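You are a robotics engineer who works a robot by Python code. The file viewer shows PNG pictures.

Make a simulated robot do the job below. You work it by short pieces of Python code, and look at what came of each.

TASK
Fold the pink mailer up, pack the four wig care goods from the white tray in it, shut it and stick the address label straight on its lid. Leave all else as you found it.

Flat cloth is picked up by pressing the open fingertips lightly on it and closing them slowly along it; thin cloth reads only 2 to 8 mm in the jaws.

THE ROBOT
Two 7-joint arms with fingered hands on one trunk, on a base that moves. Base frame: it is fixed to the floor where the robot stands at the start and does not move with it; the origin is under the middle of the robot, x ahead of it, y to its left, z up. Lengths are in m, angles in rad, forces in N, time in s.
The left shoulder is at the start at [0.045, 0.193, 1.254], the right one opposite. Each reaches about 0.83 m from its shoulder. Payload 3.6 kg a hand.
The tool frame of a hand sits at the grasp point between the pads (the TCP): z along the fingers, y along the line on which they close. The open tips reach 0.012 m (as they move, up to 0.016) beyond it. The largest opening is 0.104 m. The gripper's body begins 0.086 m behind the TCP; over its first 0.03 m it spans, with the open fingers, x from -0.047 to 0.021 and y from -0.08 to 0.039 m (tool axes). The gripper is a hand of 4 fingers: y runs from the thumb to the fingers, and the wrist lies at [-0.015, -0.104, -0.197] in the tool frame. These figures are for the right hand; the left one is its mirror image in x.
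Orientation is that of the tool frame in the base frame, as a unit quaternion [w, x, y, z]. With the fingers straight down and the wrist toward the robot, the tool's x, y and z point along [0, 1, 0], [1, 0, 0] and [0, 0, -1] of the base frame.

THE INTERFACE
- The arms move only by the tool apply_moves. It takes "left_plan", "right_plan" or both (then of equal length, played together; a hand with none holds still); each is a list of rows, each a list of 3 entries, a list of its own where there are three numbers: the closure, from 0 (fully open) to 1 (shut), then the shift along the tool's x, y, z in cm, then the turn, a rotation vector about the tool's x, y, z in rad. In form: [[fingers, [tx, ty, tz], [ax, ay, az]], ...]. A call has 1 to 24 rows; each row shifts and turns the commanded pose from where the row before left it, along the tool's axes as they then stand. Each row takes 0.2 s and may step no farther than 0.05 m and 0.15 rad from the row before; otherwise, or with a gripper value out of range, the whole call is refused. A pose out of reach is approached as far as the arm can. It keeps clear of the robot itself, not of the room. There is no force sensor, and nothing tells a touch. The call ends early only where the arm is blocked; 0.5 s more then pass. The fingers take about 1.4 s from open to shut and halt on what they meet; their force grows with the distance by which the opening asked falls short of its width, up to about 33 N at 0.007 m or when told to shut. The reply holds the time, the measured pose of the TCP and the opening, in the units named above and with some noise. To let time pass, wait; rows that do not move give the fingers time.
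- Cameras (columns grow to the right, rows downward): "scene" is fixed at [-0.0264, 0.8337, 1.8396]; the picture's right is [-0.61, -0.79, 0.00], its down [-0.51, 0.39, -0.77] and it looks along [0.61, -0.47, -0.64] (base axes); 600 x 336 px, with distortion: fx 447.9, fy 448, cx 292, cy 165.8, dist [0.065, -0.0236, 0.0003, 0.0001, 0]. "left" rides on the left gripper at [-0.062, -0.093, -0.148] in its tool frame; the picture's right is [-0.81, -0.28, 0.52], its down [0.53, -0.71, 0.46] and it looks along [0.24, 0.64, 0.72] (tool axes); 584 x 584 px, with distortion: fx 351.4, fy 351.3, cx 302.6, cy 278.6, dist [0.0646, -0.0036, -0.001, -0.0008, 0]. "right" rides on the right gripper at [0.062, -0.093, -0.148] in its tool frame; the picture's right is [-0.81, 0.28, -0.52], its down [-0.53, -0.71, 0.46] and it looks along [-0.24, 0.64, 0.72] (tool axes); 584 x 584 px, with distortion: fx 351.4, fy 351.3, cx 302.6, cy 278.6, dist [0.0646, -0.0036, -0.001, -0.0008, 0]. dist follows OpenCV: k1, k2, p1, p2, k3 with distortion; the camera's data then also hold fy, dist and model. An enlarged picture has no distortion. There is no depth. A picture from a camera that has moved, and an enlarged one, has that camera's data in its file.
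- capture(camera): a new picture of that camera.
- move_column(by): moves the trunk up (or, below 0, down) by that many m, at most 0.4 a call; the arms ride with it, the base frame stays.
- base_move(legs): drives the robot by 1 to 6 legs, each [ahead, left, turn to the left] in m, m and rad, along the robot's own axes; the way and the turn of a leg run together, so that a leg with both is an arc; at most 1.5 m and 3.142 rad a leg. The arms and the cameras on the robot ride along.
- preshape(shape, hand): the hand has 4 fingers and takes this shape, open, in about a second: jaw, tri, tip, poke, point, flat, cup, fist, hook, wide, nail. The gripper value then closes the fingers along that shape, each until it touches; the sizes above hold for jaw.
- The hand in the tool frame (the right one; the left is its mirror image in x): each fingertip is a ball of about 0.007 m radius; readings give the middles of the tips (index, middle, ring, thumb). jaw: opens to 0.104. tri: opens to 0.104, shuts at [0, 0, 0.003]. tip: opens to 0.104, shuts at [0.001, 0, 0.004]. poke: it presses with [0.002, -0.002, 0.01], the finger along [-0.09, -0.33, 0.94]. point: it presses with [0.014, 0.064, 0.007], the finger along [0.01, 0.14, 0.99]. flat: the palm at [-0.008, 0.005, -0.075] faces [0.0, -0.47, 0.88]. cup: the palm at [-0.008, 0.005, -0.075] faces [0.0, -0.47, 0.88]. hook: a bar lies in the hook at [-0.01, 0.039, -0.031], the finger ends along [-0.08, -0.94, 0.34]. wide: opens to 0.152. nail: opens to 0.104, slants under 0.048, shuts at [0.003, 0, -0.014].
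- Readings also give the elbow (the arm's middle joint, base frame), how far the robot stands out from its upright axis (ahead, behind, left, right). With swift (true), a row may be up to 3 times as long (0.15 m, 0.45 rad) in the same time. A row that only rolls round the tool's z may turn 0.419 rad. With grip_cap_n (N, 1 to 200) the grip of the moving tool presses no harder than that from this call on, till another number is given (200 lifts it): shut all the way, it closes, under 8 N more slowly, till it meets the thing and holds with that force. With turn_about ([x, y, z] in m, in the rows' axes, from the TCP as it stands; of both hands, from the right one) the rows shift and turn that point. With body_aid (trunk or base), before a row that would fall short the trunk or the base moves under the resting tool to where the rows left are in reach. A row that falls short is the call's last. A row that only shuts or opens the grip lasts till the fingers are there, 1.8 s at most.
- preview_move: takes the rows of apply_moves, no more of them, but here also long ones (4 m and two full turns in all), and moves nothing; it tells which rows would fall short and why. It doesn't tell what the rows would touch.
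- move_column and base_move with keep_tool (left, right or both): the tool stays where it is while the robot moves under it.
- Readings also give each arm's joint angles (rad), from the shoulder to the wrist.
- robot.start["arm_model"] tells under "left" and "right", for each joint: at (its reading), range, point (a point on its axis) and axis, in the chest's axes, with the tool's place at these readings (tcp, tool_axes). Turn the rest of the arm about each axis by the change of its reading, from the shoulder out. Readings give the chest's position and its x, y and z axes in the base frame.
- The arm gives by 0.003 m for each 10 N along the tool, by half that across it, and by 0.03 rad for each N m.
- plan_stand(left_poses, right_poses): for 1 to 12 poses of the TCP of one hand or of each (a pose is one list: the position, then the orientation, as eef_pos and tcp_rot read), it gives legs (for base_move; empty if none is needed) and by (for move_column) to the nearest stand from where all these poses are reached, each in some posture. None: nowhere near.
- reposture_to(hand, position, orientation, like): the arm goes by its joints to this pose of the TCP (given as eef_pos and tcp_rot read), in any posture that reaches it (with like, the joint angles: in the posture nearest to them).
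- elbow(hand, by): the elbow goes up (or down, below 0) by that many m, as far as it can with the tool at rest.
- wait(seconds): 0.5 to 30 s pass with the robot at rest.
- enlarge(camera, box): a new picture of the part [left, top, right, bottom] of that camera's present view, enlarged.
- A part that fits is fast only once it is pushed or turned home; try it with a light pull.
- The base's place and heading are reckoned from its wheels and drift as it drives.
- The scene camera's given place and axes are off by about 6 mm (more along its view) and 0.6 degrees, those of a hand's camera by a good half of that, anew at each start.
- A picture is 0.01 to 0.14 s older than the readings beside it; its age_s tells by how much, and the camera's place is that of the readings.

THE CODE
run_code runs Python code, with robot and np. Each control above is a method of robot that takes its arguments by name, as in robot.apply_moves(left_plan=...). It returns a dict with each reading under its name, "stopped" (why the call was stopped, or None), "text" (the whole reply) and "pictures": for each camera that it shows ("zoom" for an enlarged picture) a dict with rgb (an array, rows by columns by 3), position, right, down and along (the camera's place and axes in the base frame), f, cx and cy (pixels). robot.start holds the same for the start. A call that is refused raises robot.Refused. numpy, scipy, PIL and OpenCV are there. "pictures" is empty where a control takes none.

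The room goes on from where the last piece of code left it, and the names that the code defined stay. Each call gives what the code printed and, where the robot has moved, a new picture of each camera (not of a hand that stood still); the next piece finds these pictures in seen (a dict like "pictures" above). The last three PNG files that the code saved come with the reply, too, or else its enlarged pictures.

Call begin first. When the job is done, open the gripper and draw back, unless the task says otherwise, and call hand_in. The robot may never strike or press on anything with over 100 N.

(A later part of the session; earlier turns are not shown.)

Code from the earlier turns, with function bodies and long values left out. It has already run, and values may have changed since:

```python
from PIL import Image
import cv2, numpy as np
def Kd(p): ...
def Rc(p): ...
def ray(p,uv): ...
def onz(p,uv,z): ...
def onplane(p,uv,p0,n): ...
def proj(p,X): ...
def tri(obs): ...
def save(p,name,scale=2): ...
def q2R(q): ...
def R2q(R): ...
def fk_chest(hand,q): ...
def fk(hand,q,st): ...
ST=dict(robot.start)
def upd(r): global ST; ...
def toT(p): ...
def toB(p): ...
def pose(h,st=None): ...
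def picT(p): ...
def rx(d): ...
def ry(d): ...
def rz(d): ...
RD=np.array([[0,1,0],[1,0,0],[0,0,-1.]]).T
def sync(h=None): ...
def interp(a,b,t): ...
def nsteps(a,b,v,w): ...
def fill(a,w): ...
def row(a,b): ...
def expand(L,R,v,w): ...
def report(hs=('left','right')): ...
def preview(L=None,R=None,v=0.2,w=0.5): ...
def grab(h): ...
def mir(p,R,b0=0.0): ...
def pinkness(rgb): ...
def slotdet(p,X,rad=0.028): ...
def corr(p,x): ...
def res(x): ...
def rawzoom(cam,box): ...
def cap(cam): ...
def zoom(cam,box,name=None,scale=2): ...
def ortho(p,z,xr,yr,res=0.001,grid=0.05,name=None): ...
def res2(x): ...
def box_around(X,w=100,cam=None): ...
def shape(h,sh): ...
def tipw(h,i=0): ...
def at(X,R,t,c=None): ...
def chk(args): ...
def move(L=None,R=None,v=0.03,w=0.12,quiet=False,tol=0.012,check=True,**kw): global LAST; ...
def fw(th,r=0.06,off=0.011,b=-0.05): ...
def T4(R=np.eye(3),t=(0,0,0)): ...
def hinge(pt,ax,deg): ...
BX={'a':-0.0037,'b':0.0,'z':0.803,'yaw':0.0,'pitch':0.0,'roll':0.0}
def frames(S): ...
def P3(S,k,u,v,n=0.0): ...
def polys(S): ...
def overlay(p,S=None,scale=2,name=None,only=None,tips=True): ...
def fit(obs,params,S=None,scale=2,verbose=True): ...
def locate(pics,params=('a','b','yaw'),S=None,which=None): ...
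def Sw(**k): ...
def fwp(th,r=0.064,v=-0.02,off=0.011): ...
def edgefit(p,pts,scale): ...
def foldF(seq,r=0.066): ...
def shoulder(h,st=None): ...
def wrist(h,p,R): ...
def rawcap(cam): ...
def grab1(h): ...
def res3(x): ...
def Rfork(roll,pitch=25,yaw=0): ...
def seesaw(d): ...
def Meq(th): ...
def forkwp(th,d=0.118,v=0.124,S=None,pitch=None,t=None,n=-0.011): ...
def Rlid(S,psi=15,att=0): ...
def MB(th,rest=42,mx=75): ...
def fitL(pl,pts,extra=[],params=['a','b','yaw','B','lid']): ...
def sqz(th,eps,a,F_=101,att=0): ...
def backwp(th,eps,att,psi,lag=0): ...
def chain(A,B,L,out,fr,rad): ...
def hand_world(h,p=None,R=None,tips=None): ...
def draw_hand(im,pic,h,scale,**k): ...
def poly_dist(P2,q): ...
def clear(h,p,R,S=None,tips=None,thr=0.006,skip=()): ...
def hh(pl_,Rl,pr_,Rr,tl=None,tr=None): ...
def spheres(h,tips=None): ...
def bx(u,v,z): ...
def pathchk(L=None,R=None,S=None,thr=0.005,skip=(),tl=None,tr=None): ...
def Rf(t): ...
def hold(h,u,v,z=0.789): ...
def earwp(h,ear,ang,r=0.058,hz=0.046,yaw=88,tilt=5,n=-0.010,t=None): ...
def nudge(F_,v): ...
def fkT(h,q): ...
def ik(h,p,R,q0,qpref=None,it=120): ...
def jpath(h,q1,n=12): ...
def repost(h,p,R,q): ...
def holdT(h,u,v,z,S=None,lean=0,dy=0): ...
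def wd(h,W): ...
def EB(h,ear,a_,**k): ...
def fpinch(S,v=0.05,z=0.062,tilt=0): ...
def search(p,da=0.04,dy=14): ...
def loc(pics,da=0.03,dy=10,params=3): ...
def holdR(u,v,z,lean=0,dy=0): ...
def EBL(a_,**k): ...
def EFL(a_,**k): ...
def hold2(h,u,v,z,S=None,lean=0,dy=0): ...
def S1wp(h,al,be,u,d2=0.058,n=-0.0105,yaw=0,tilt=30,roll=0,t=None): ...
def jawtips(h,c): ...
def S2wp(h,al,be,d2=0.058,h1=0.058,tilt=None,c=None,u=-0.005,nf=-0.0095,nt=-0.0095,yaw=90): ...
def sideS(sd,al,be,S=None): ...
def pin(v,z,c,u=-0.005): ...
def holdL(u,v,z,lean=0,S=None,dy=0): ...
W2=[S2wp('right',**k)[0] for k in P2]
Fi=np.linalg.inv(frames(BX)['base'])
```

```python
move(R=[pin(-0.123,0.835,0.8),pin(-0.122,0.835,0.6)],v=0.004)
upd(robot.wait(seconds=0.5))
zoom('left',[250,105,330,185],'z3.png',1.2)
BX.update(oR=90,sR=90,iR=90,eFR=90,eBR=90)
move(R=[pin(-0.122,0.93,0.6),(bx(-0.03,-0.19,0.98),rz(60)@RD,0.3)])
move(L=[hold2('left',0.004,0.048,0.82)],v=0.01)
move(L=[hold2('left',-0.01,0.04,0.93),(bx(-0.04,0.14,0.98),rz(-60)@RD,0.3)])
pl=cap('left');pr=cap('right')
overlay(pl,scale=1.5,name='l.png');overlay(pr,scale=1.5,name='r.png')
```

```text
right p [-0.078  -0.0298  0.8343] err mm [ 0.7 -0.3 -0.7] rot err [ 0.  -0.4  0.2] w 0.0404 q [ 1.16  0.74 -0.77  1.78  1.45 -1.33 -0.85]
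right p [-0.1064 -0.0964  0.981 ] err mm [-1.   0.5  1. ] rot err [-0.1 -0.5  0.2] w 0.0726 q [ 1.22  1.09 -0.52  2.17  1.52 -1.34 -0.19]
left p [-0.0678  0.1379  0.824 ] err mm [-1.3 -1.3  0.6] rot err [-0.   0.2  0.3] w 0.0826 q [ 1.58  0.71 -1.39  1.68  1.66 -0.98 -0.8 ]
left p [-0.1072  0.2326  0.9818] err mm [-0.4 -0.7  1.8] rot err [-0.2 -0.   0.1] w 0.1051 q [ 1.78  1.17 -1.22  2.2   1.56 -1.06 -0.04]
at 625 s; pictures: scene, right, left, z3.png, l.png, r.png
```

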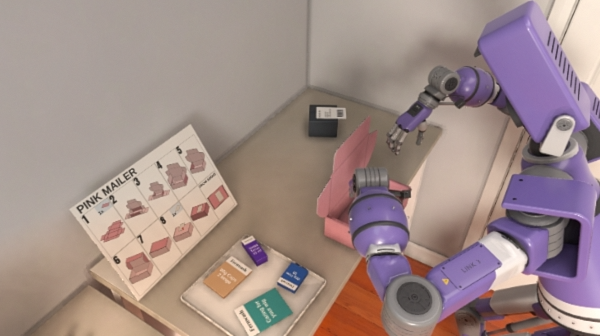

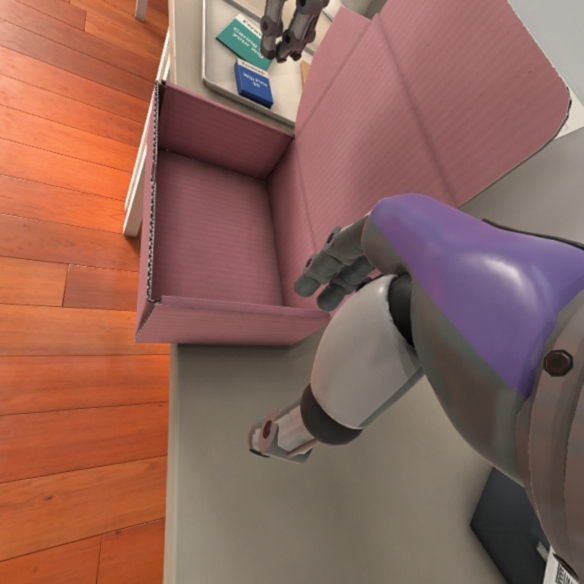

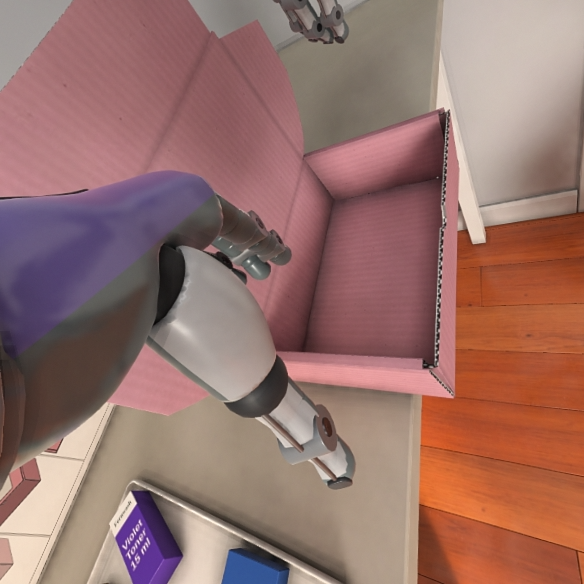

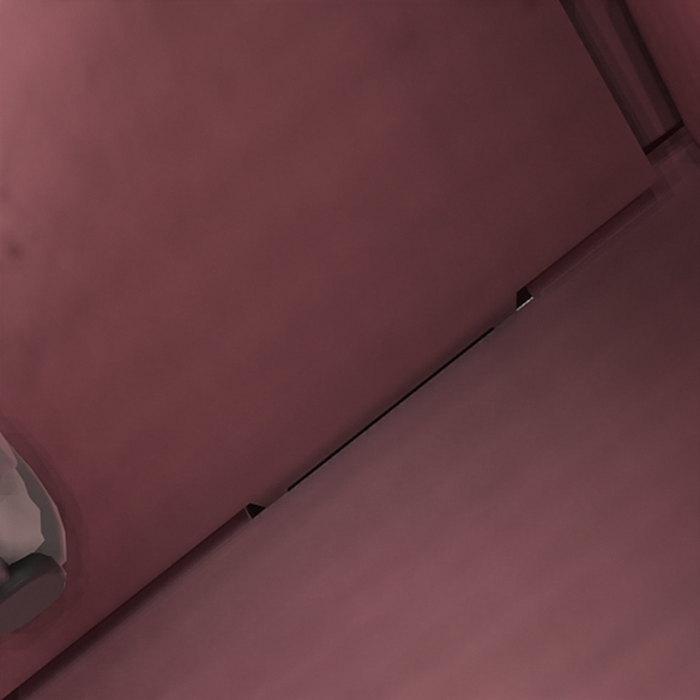

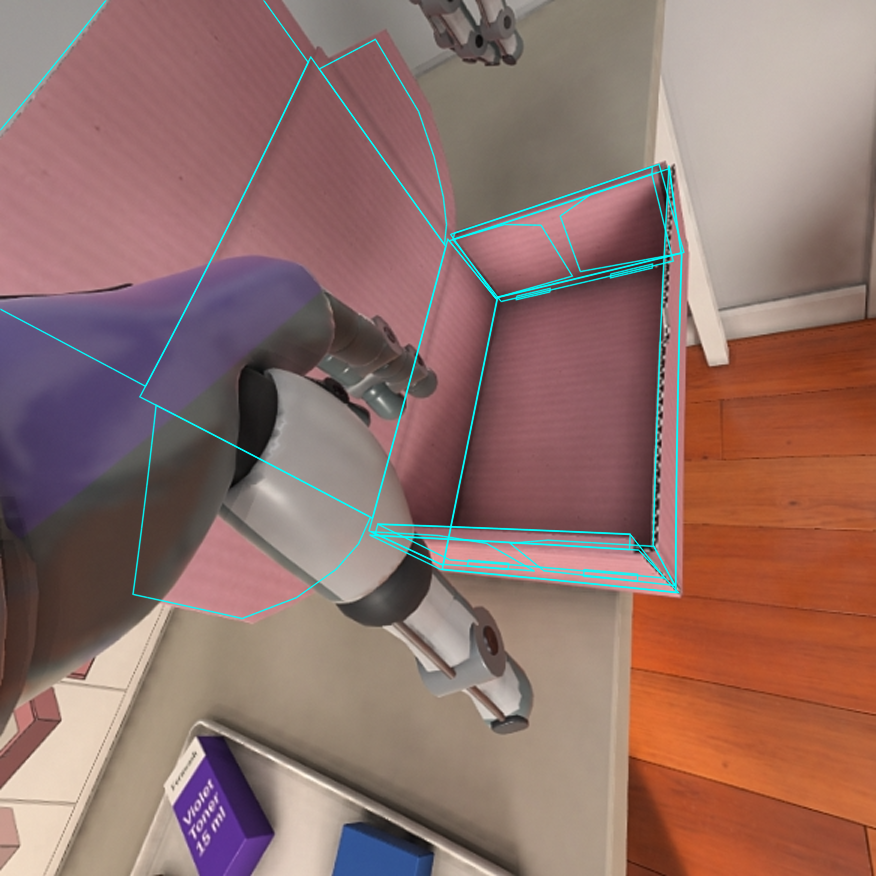

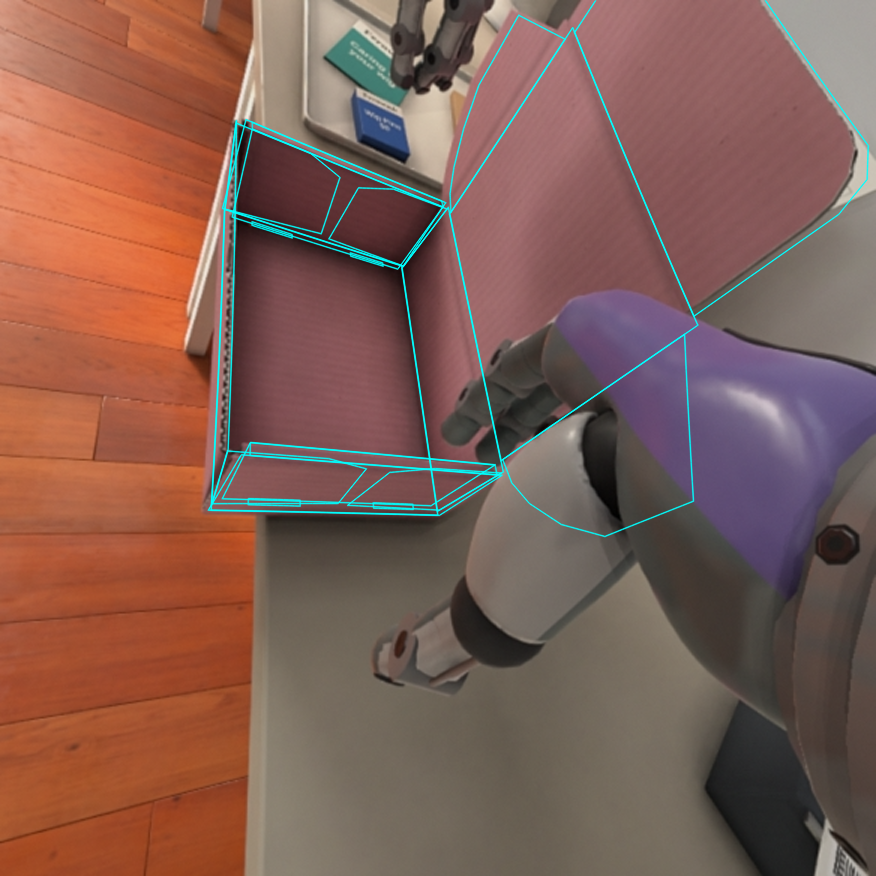

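```python
BX.update(a=-0.073,b=0.093,yaw=-1.6,F=85)
move(L=[(None,None,0.15)]);tl=ST['left_fingertips']
Sn=Sw(a=0.01,b=0.075,yaw=0)
def backpush(S,u=0.062,z=0.8165): return holdL(u,0.0,z,lean=-22,S=S)
for u in (0.05,0.055,0.06,0.065):
    w=backpush(BX,u);print(u,clear('left',w[0],w[1],BX,tl,thr=0.01,skip=('base',)))
```

```text
left p [-0.1071  0.2325  0.9817] err mm [-0.3 -0.8  1.7] rot err [-0.1 -0.  -0.1] w 0.1287 q [ 1.78  1.17 -1.22  2.2   1.57 -1.06 -0.04]
0.05 ['B/f2_7 -8', 'B/f2_6 -6', 'lid/f2_3 6', 'lid/f2_2 8', 'table/f0_7 9']
0.055 ['B/f2_5 -9', 'B/f2_6 -7', 'lid/f2_3 3', 'lid/f2_2 3', 'table/f0_7 9']
0.06 ['B/f2_4 -8', 'B/f2_3 -8', 'lid/f2_2 -2', 'lid/f2_3 0', 'table/f0_7 9']
0.065 ['B/f2_3 -10', 'B/f1_6 -7', 'lid/f2_2 -7', 'lid/f2_1 -4', 'table/f0_7 9']
at 626 s; pictures: scene, left
```

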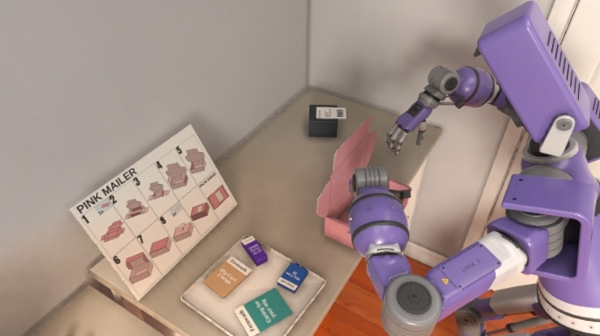

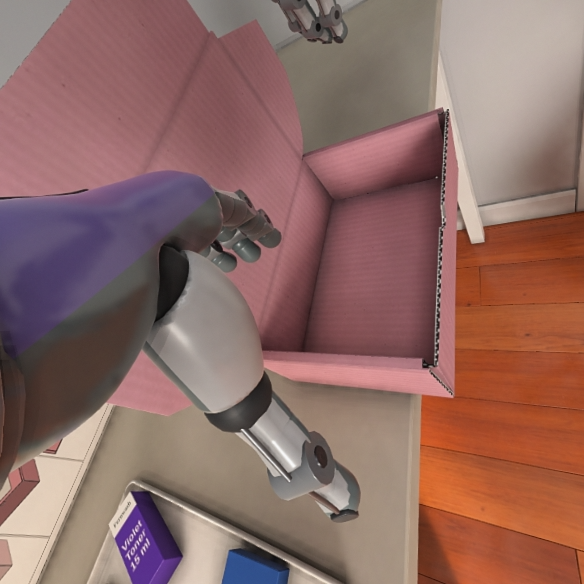

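```python
shape('left','jaw')
def pinS(h,S,z,c,u=-0.005):
    sg=1 if h=='left' else -1
    return (np.array([*P3(S,'base',u,sg*0.122)[:2],z]),rz(S['yaw']-sg*90)@RD,c)
move(L=[pinS('left',BX,0.93,0.55),pinS('left',BX,0.858,0.6)],R=[pinS('right',BX,0.93,0.55),pinS('right',BX,0.858,0.6)])
move(L=[pinS('left',BX,0.858,1.0)],R=[pinS('right',BX,0.858,1.0)],grip_cap_n=10)
Sn=Sw(a=0.01,b=0.085,yaw=0)
move(L=[pinS('left',BX,0.861,1.0),pinS('left',Sn,0.861,1.0),pinS('left',Sn,0.8575,1.0)],R=[pinS('right',BX,0.861,1.0),pinS('right',Sn,0.861,1.0),pinS('right',Sn,0.8575,1.0)],v=0.012)
BX.update(a=0.01,b=0.085,yaw=0)
move(L=[(None,None,0.6)],R=[(None,None,0.6)])
move(L=[pinS('left',BX,0.93,0.6),(np.array([-0.03,0.33,1.0]),rz(-30)@RD,0.3)],R=[pinS('right',BX,0.93,0.6),(np.array([-0.07,-0.13,0.98]),rz(60)@RD,0.3)])
pl=cap('left');pr=cap('right')
overlay(pl,scale=1.5,name='l.png');overlay(pr,scale=1.5,name='r.png')
```

```text
left p [-0.0754  0.2141  0.8585] err mm [-0.8 -1.   0.5] rot err [ 0.1 -0.  -0.1] w 0.0419 q [ 1.61  0.92 -1.33  1.77  1.78 -1.06 -0.92]
right p [-0.0812 -0.03    0.858 ] err mm [ 0.2 -1.2  0. ] rot err [-0.  -0.1 -0.2] w 0.0422 q [ 1.19  0.76 -0.75  1.82  1.47 -1.36 -0.8 ]
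left p [-0.0755  0.2141  0.8584] err mm [-0.9 -1.   0.4] rot err [ 0.1 -0.  -0.2] w 0.007 q [ 1.61  0.92 -1.33  1.77  1.78 -1.07 -0.92]
right p [-0.0812 -0.0298  0.8581] err mm [ 0.2 -1.   0.1] rot err [-0.  -0.2 -0.1] w 0.0054 q [ 1.19  0.76 -0.75  1.82  1.48 -1.36 -0.8 ]
left p [0.0042 0.2063 0.8588] err mm [-0.8 -0.7  1.3] rot err [ 0.1 -0.  -0.3] w 0.0059 q [ 1.67  0.71 -1.31  1.38  1.84 -1.16 -1.06]
right p [ 0.0051 -0.037   0.8569] err mm [ 0.1  0.  -0.6] rot err [-0.2 -0.2 -0. ] w 0.0054 q [ 1.38  0.57 -0.78  1.38  1.49 -1.45 -1.04]
left p [0.0043 0.2068 0.8569] err mm [-0.7 -0.2 -0.6] rot err [0.  0.1 0.1] w 0.0417 q [ 1.67  0.71 -1.31  1.38  1.83 -1.15 -1.06]
right p [ 0.0046 -0.0371  0.8564] err mm [-0.4 -0.1 -1.1] rot err [-0.2 -0.2 -0.3] w 0.0404 q [ 1.38  0.58 -0.78  1.38  1.49 -1.45 -1.04]
left p [-0.0307  0.3305  1.0017] err mm [-0.7  0.5  1.7] rot err [-0.2 -0.2  0.1] w 0.0722 q [ 1.91  1.26 -1.3   2.01  1.43 -1.08  0.26]
right p [-0.0712 -0.1296  0.9801] err mm [-1.2  0.4  0.1] rot err [-0.1 -0.2  0.2] w 0.0727 q [ 1.25  1.07 -0.52  1.99  1.57 -1.38 -0.35]
at 638 s; pictures: scene, right, left, l.png, r.png
```

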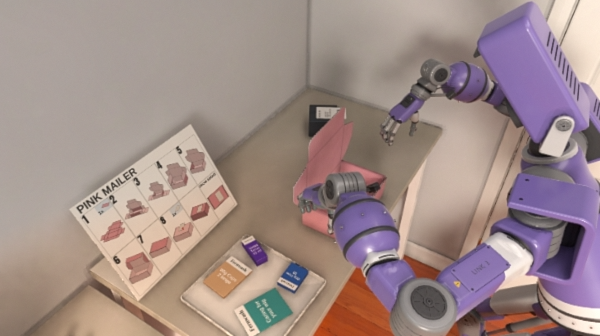

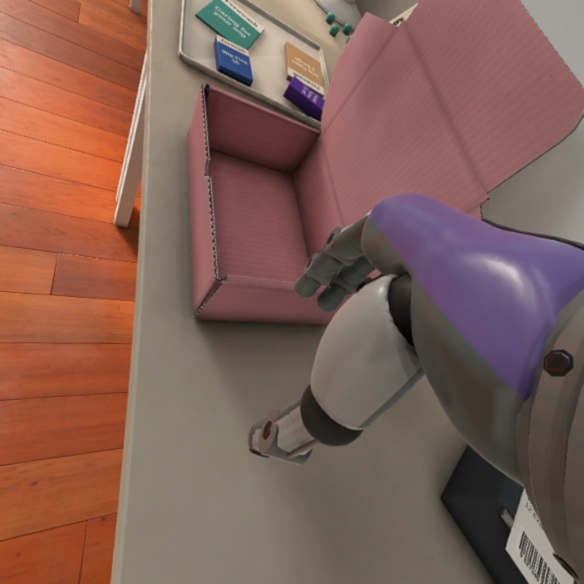

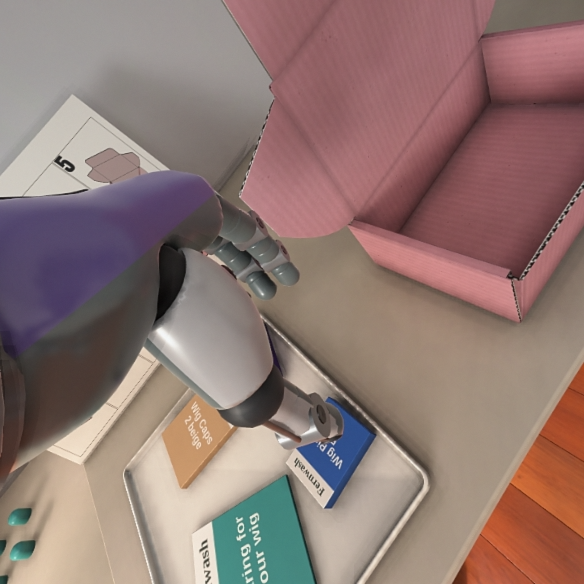

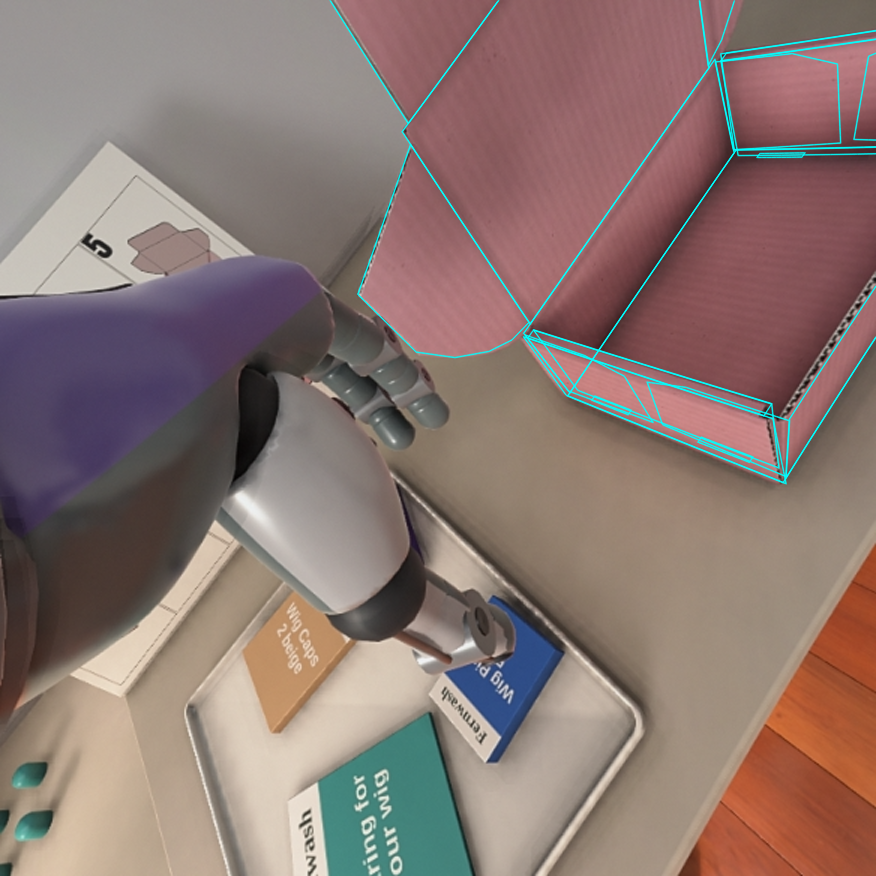

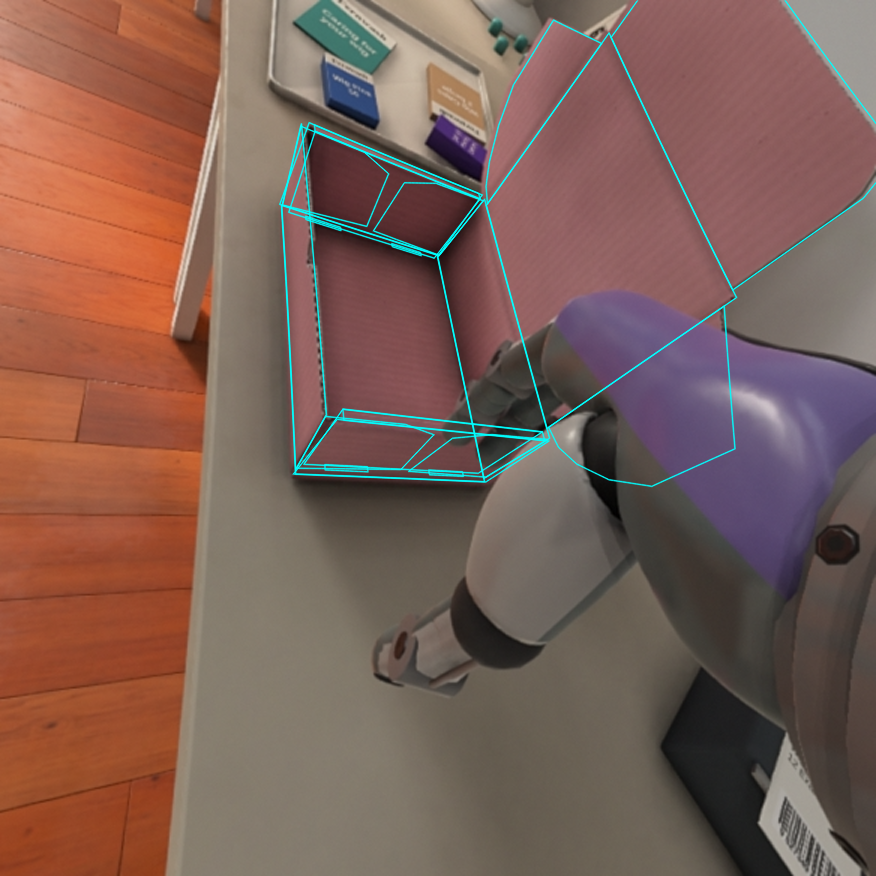

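```python
upd(robot.base_move(legs=[[0.08,0,0]],keep_tool='both'));sync()
move(L=[(np.array([0.10,0.56,0.97]),rz(-40)@RD,0.6)])
g1=cap('left');save(g1,'g1.png',1.5)
move(L=[(np.array([0.0,0.60,0.96]),rz(-30)@RD,0.6)])
g2=cap('left');save(g2,'g2.png',1.5)
gs=zoom('scene',[175,225,335,335],'gs.png',1.5)
```

```text
left p [0.1005 0.5592 0.9729] err mm [ 0.5 -0.8  2.9] rot err [-0.2 -0.1  0. ] w 0.0418 q [ 1.85  1.19 -1.23  1.03  1.94 -1.25 -0.94]
left p [0.0006 0.599  0.9615] err mm [ 0.6 -1.   1.5] rot err [-0.1 -0.1 -0.2] w 0.0419 q [ 1.68  1.59 -1.23  1.43  2.04 -1.04 -0.81]
at 644 s; pictures: scene, left, g1.png, g2.png, gs.png
```

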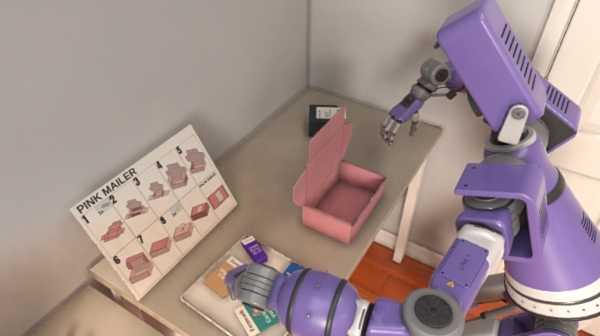

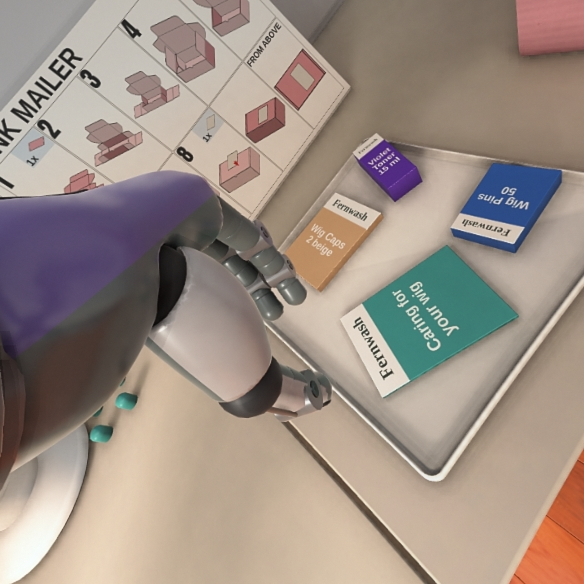

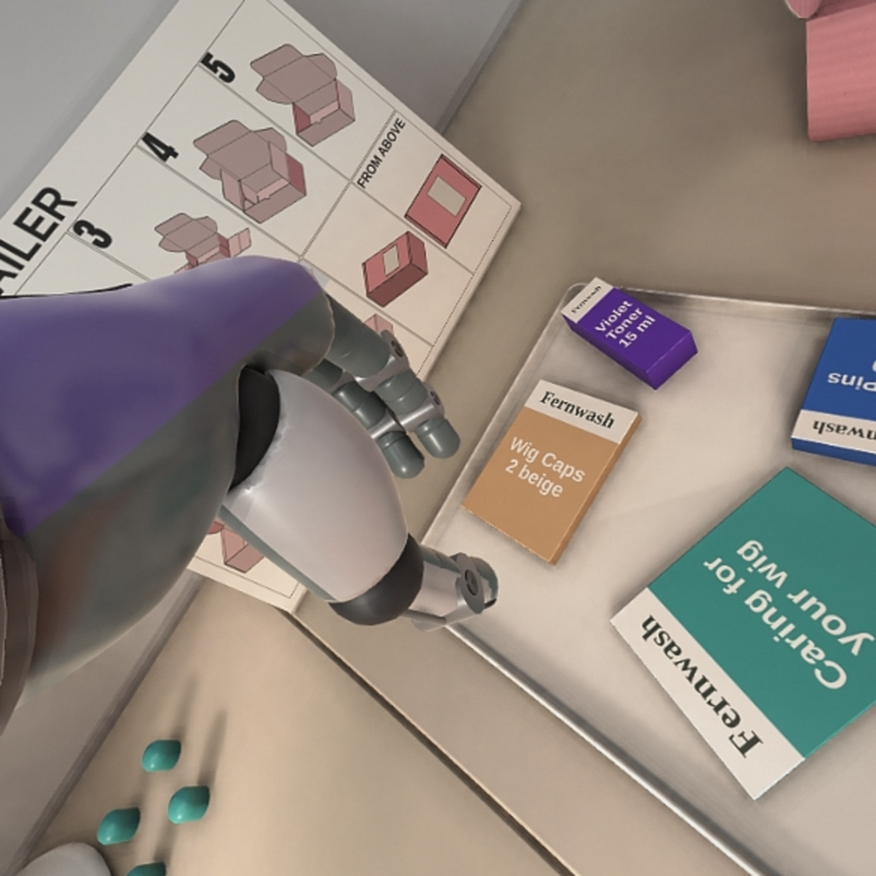

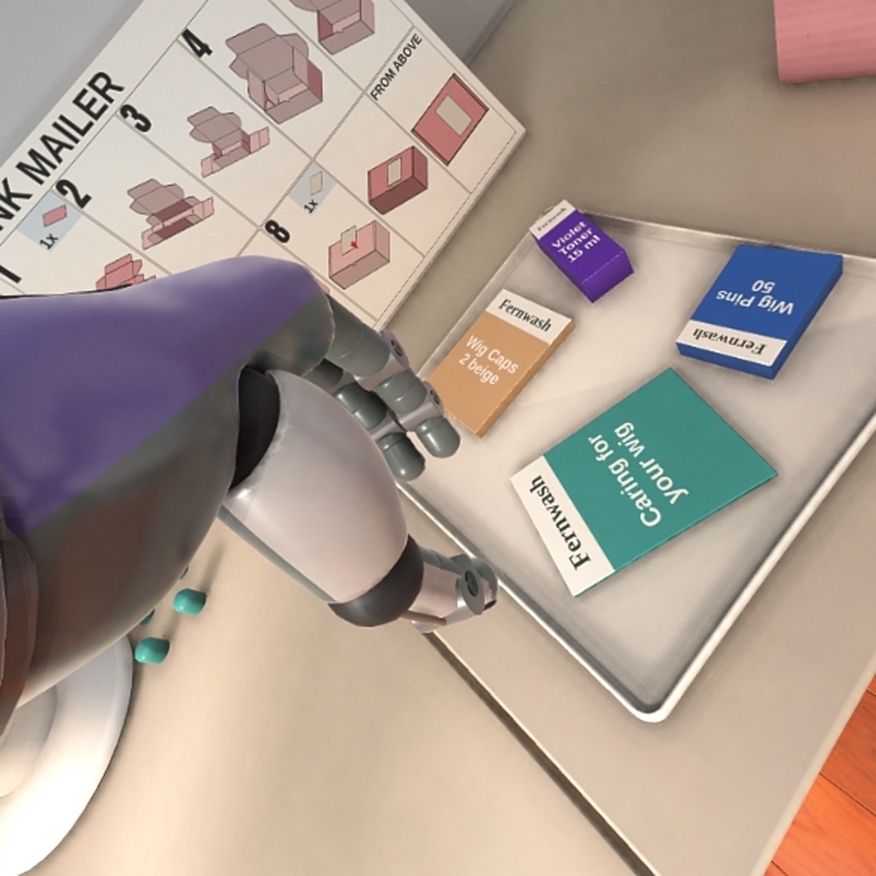

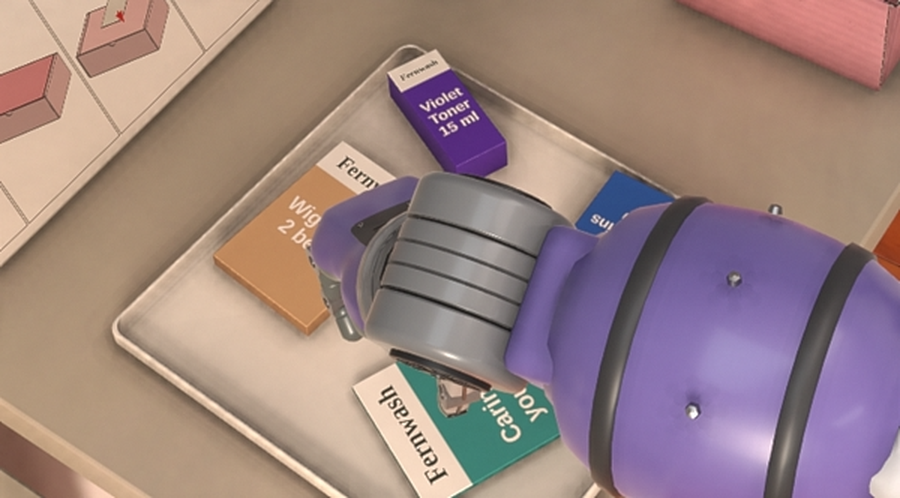

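```python
def px(x,s=1.5): return (np.array(x,float)+0.5)/s-0.5
G={'toner':[((597,279),(566,200)),((562,313),(530,230)),((650,372),(583,283)),((690,331),(624,253))],
'caps':[((541,380),(503,290)),((640,413),(574,320)),((553,555),(478,428))],
'book':[((790,467),(671,369)),((611,620),(510,477)),((755,796),(575,592))],
'pins':[((835,319),(741,245)),((792,436),(677,341))],
'tray':[((572,286),(541,211))]}
for k,v in G.items():
    for a1,a2 in v: print(k,tri([(g1,px(a1)),(g2,px(a2))]))
z1=zoom('left',[330,110,570,350],'z1.png',1.5);z2=zoom('left',[320,230,540,450],'z2.png',1.5)
```

```text
toner (array([0.1796, 0.3518, 0.8278]), [0.0006, 0.0006])
toner (array([0.1934, 0.3843, 0.8289]), [0.0001, 0.0001])
toner (array([0.1126, 0.4235, 0.8321]), [0.0, 0.0])
toner (array([0.1026, 0.3891, 0.8258]), [0.0008, 0.0008])
caps (array([0.1941, 0.434 , 0.8149]), [0.0003, 0.0003])
caps (array([0.1173, 0.4419, 0.8112]), [0.0003, 0.0003])
caps (array([0.13  , 0.5467, 0.8172]), [0.0001, 0.0001])
book (array([0.0335, 0.4554, 0.8097]), [0.0004, 0.0004])
book (array([0.0876, 0.5651, 0.8113]), [0.0001, 0.0001])
book (array([0.0096, 0.6023, 0.8105]), [0.0005, 0.0005])
pins (array([0.0355, 0.368 , 0.8186]), [0.0005, 0.0005])
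pins (array([0.0355, 0.4416, 0.8191]), [0.0001, 0.0001])
tray (array([0.1943, 0.364 , 0.8308]), [0.0018, 0.0018])
at 644 s; pictures: z1.png, z2.png
```

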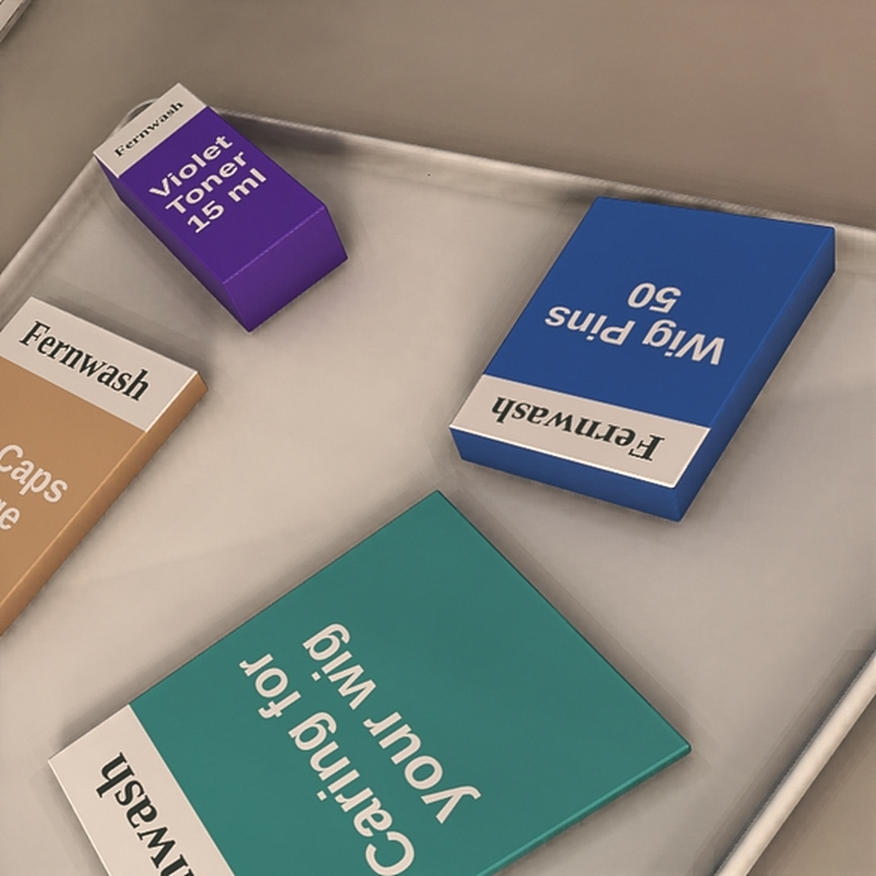

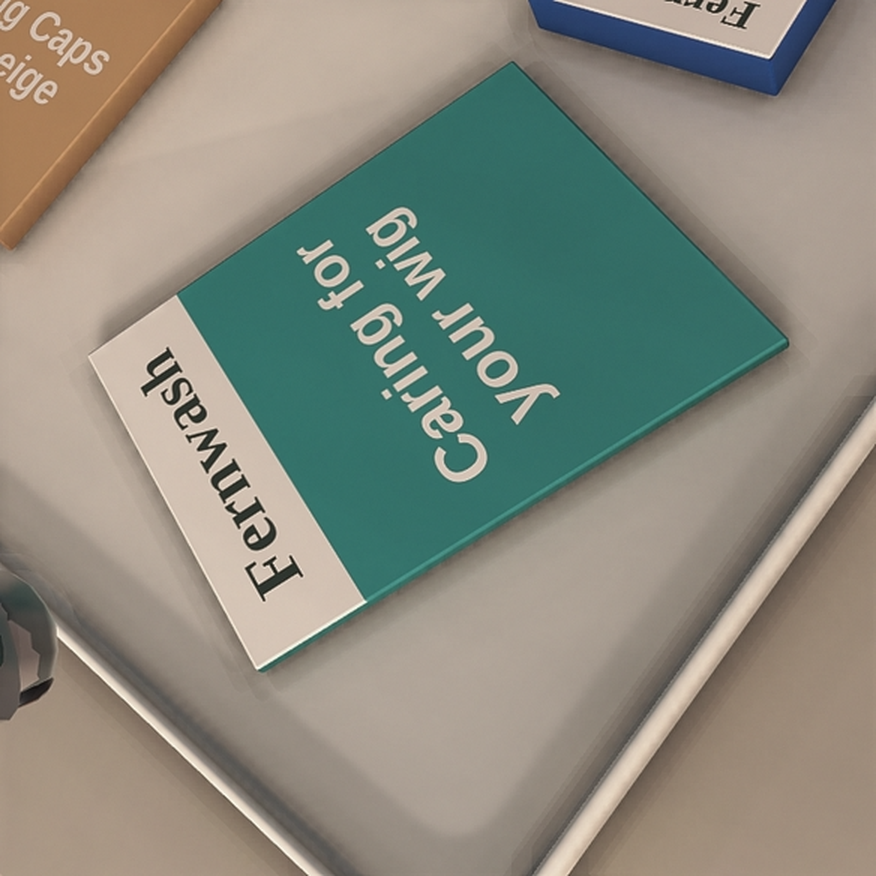

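```python
def below(p,top,bot,zt):
    X=onz(p,px(top),zt);zs=np.linspace(zt-0.05,zt,501)
    d=[np.linalg.norm(proj(p,np.array([X[0],X[1],z]))[0]-px(bot)) for z in zs];i=np.argmin(d);return round(zs[i],4),round(d[i],1)
print('pins',below(z1,(677,487),(679,521),0.819),below(z1,(449,427),(462,459),0.819),below(z1,(834,228),(835,272),0.819))
print('toner',below(z1,(222,284),(250,331),0.829),below(z1,(326,207),(347,258),0.829))
print('caps',below(z1,(198,372),(208,388),0.8145))
print('book',below(z2,(789,340),(789,348),0.810),below(z2,(258,668),(263,672),0.810))
def rect(P):
    P=np.array(P);c=P.mean(0);e1=(P[1]-P[0]+P[2]-P[3])/2;e2=(P[3]-P[0]+P[2]-P[1])/2
    print('c',c,'e1 %.4f @%.1f'%(np.linalg.norm(e1),np.degrees(np.arctan2(e1[1],e1[0]))),'e2 %.4f @%.1f'%(np.linalg.norm(e2),np.degrees(np.arctan2(e2[1],e2[0]))));print(P[:,:2].round(4).tolist());return P
GD={}
GD['pins']=rect([onz(z1,px(x),0.819) for x in [(598,197),(834,228),(677,487),(449,427)]])
GD['toner']=rect([onz(z1,px(x),0.829) for x in [(180,84),(94,153),(222,284),(326,207)]])
GD['book']=rect([onz(z2,px(x),0.810) for x in [(513,61),(789,340),(258,668),(88,355)]])
GD['caps']=rect([onz(g1,px(x),0.8145) for x in [(541,380),(638,411),(550,556),(464,503)]])
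for zt in (0.812,0.818): print('tray',[onz(g2,px(x),zt)[:2] for x in [(655,716),(872,440),(400,480),(620,217),(870,257),(520,245),(430,360)]])
im=ortho(g2,0.812,(-0.12,0.26),(0.3,0.68),res=0.0005);Image.fromarray(im).save('o.png')
```

```text
pins (np.float64(0.8043), np.float64(2.5)) (np.float64(0.804), np.float64(0.3)) (np.float64(0.8033), np.float64(0.5))
toner (np.float64(0.8062), np.float64(1.6)) (np.float64(0.8069), np.float64(0.2))
caps (np.float64(0.8062), np.float64(0.1))
book (np.float64(0.8061), np.float64(1.2)) (np.float64(0.8068), np.float64(0.6))
c [0.0088 0.4049 0.819 ] e1 0.0545 @-180.0 e2 0.0741 @90.0
[[0.0359, 0.3677], [-0.0182, 0.3679], [-0.0186, 0.4418], [0.0362, 0.4421]]
c [0.1475 0.3872 0.829 ] e1 0.0350 @63.7 e2 0.0877 @154.0
[[0.1794, 0.3523], [0.1945, 0.3837], [0.1161, 0.4221], [0.1002, 0.3907]]
c [0.0215 0.5295 0.81  ] e1 0.0882 @154.0 e2 0.1226 @63.9
[[0.0342, 0.4551], [-0.0452, 0.4939], [0.0089, 0.6038], [0.0882, 0.5653]]
c [0.1632 0.4904 0.8145] e1 0.0766 @173.0 e2 0.1057 @82.2
[[0.1944, 0.4335], [0.1176, 0.4426], [0.1328, 0.5475], [0.2081, 0.5379]]
tray [array([-0.0527,  0.6263]), array([-0.0709,  0.4628]), array([0.1699, 0.61  ]), array([0.1361, 0.3489]), array([-0.0279,  0.3615]), array([0.212 , 0.3874]), array([0.2219, 0.5135])]
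tray [array([-0.054 ,  0.6257]), array([-0.0718,  0.4656]), array([0.164 , 0.6097]), array([0.1309, 0.354 ]), array([-0.0296,  0.3663]), array([0.2053, 0.3917]), array([0.215 , 0.5152])]
at 644 s; pictures: o.png
```

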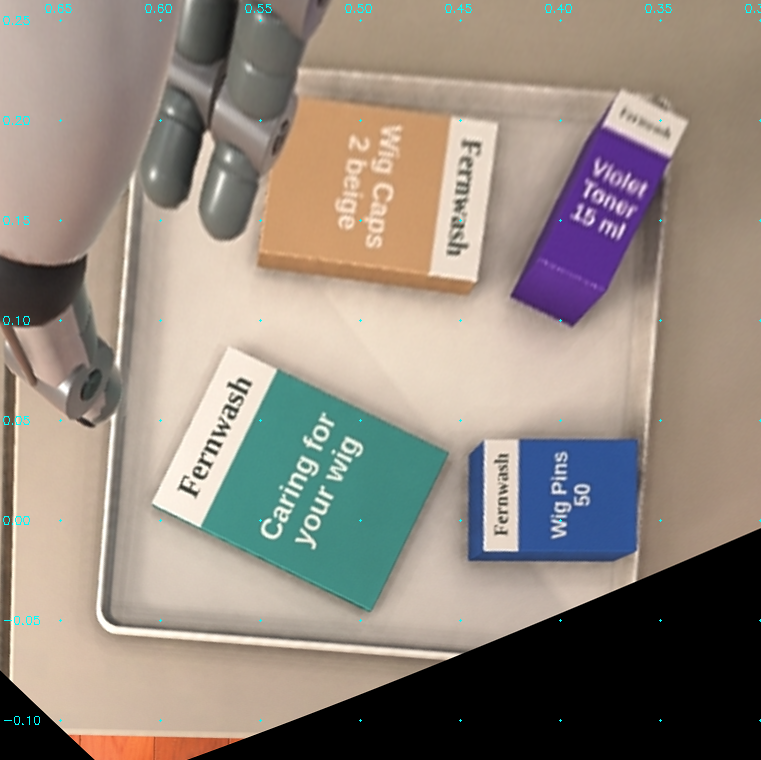

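```python
move(L=[(np.array([0.03,0.45,0.97]),rz(-70)@RD,0.5)],R=[(np.array([-0.08,-0.17,0.98]),None,0.3)])
upd(robot.base_move(legs=[[0.025,0.14,0]],keep_tool='both'));sync()
print(shoulder('left'))
def grasp(c,yaw,z,cl,dx=-0.005): # left hand, object's centre 5 mm toward ring side
    R=rz(yaw)@RD;return (np.array([c[0],c[1],z])+R@np.array([dx,0,0]),R,cl)
cT=GD['toner'].mean(0);yT=-116.2
w=grasp(cT,yT,0.8235,0.50,dx=-0.010)
print([w[0]+w[1]@t for t in jawtips('left',0.5)])
up=(w[0]+[0,0,0.05],w[1],0.5)
print(preview(L=[up,w])[:200])
move(L=[up])
pl=cap('left')
def drawP(p,Ps,name,scale=1.5,pts=[]):
    im=cv2.resize(p['rgb'],None,fx=scale,fy=scale,interpolation=cv2.INTER_CUBIC)
    for P in Ps:
        uv=(proj(p,np.array(P))+0.5)*scale-0.5;cv2.polylines(im,[np.round(uv*16).astype(np.int32)],True,(0,255,255),1,cv2.LINE_AA,4)
    for X in pts:
        uv=(proj(p,np.array(X))[0]+0.5)*scale-0.5;cv2.circle(im,tuple(np.round(uv).astype(int)),3,(255,0,0),-1)
    Image.fromarray(im).save(name)
drawP(pl,GD.values(),'l.png',pts=[w[0]+w[1]@t for t in jawtips('left',0.5)])
z=zoom('scene',[175,200,335,335]);drawP(z,GD.values(),'s.png',pts=[w[0]+w[1]@t for t in jawtips('left',0.5)])
```

```text
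left p [0.0301 0.4506 0.971 ] err mm [0.1 0.6 1. ] rot err [ 0.2 -0.  -0. ] w 0.0517 q [ 1.78  1.3  -1.22  1.49  2.06 -1.33 -1.1 ]
right p [-0.0797 -0.1717  0.981 ] err mm [ 0.3 -1.7  1. ] rot err [0. 0. 0.] w 0.0727 q [ 0.86  1.66 -0.38  2.24  1.93 -0.93 -0.52]
[-0.3634  0.4184  1.1685]
[array([0.1186, 0.3646, 0.82  ]), array([0.1339, 0.3571, 0.8195]), array([0.1487, 0.3487, 0.8235]), array([0.1536, 0.4221, 0.821 ])]
every row is in reach
left fingertips at the last pose, as now bent (base frame): [[0.68, 0.382, 0.819], [0.696, 0.381, 0.819], [0.713, 0.378, 0.823], [0.692, 0.449, 0.82]]
left p [0.1384 0.39   0.8725] err mm [-0.2 -1.6 -1. ] rot err [-0.2  0.1 -0.1] w 0.0518 q [ 1.78  0.49 -1.3   0.83  1.94 -1.6  -1.72]
at 652 s; pictures: scene, right, left, l.png, s.png
```

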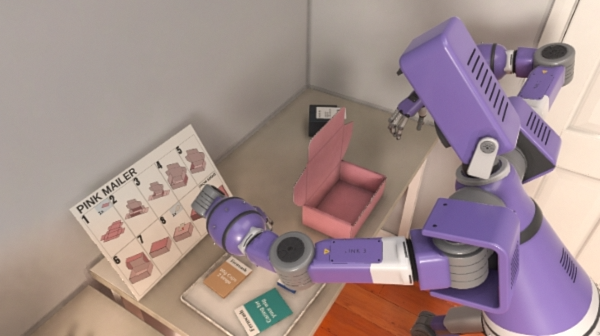

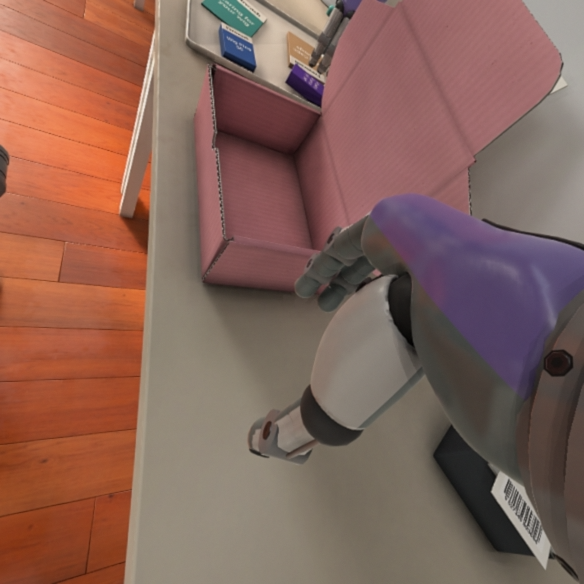

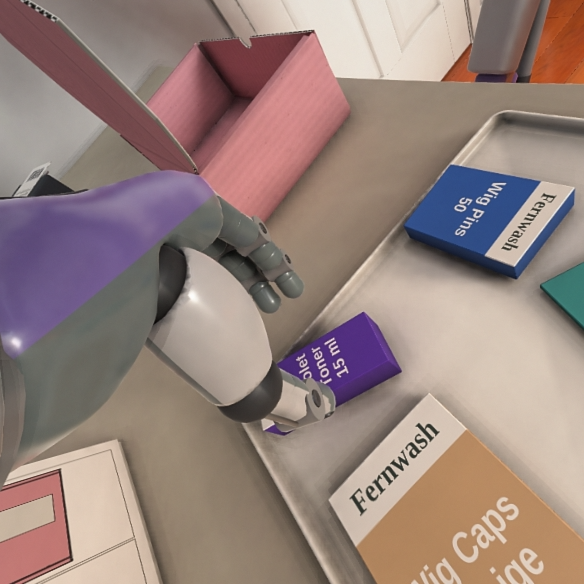

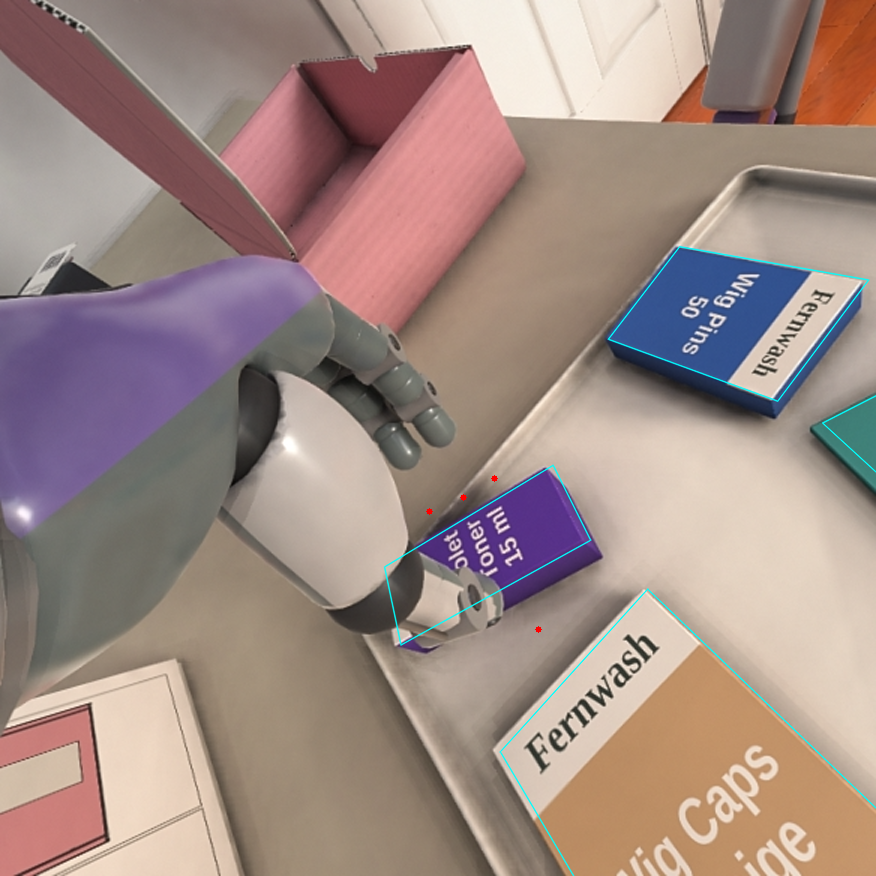

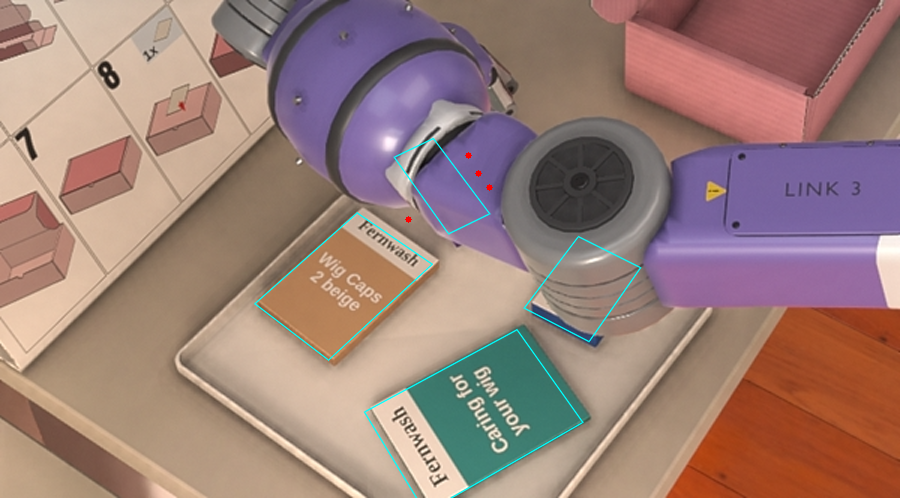

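```python
print(tri([(pl,px((810,429))),(z2,px((513,61)))]),tri([(pl,px((647,590))),(g1,px((638,411)))]),tri([(pl,px((777,401))),(z1,px((449,427)))]),tri([(pl,px((591,541))),(z1,px((222,284)))]))
print(tri([(pl,px((774,417))),(z1,px((462,459)))]),tri([(pl,px((602,558))),(z1,px((250,331)))]))
w=grasp(cT,yT,0.823,0.55,dx=-0.010)
move(L=[w],v=0.012)
move(L=[(None,None,1.0)],grip_cap_n=6)
print(ST['left_fingertips'])
move(L=[(w[0]+[0,0,0.03],None,1.0)],v=0.008)
move(L=[(w[0]+[-0.03,0,0.10],None,1.0)],v=0.025)
pl=cap('left');save(pl,'l.png',1.5)
```

```text
(array([0.0364, 0.4526, 0.8058]), [0.0004, 0.0004]) (array([0.118 , 0.4424, 0.8137]), [0.0001, 0.0001]) (array([0.0363, 0.442 , 0.8189]), [0.0, 0.0]) (array([0.1162, 0.4222, 0.8288]), [0.0003, 0.0003])
(array([0.0363, 0.4406, 0.8037]), [0.001, 0.001]) (array([0.1181, 0.4191, 0.8031]), [0.0005, 0.0005])
left p [0.138  0.3907 0.8214] err mm [-0.6 -0.9 -1.6] rot err [-0.2  0.2  0. ] w 0.0464 q [ 1.73  0.43 -1.35  0.7   1.95 -1.55 -1.84]
left p [0.138  0.3909 0.8216] err mm [-0.6 -0.7 -1.4] rot err [-0.1  0.2  0. ] w 0.0335 q [ 1.73  0.43 -1.35  0.7   1.95 -1.55 -1.83]
[[-0.0062, 0.0232, 0.0035], [0.0105, 0.0226, 0.0035], [0.0279, 0.0213, 0.0007], [-0.0014, -0.0251, 0.0032]]
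left p [0.1377 0.3903 0.8529] err mm [-0.9 -1.3 -0.1] rot err [-0.1  0.2  0. ] w 0.0316 q [ 1.77  0.48 -1.33  0.79  1.95 -1.58 -1.76]
left p [0.1088 0.3922 0.9227] err mm [ 0.2  0.6 -0.3] rot err [0. 0. 0.] w 0.0316 q [ 1.84  0.65 -1.31  1.14  2.   -1.59 -1.54]
at 657 s; pictures: scene, left, l.png
```

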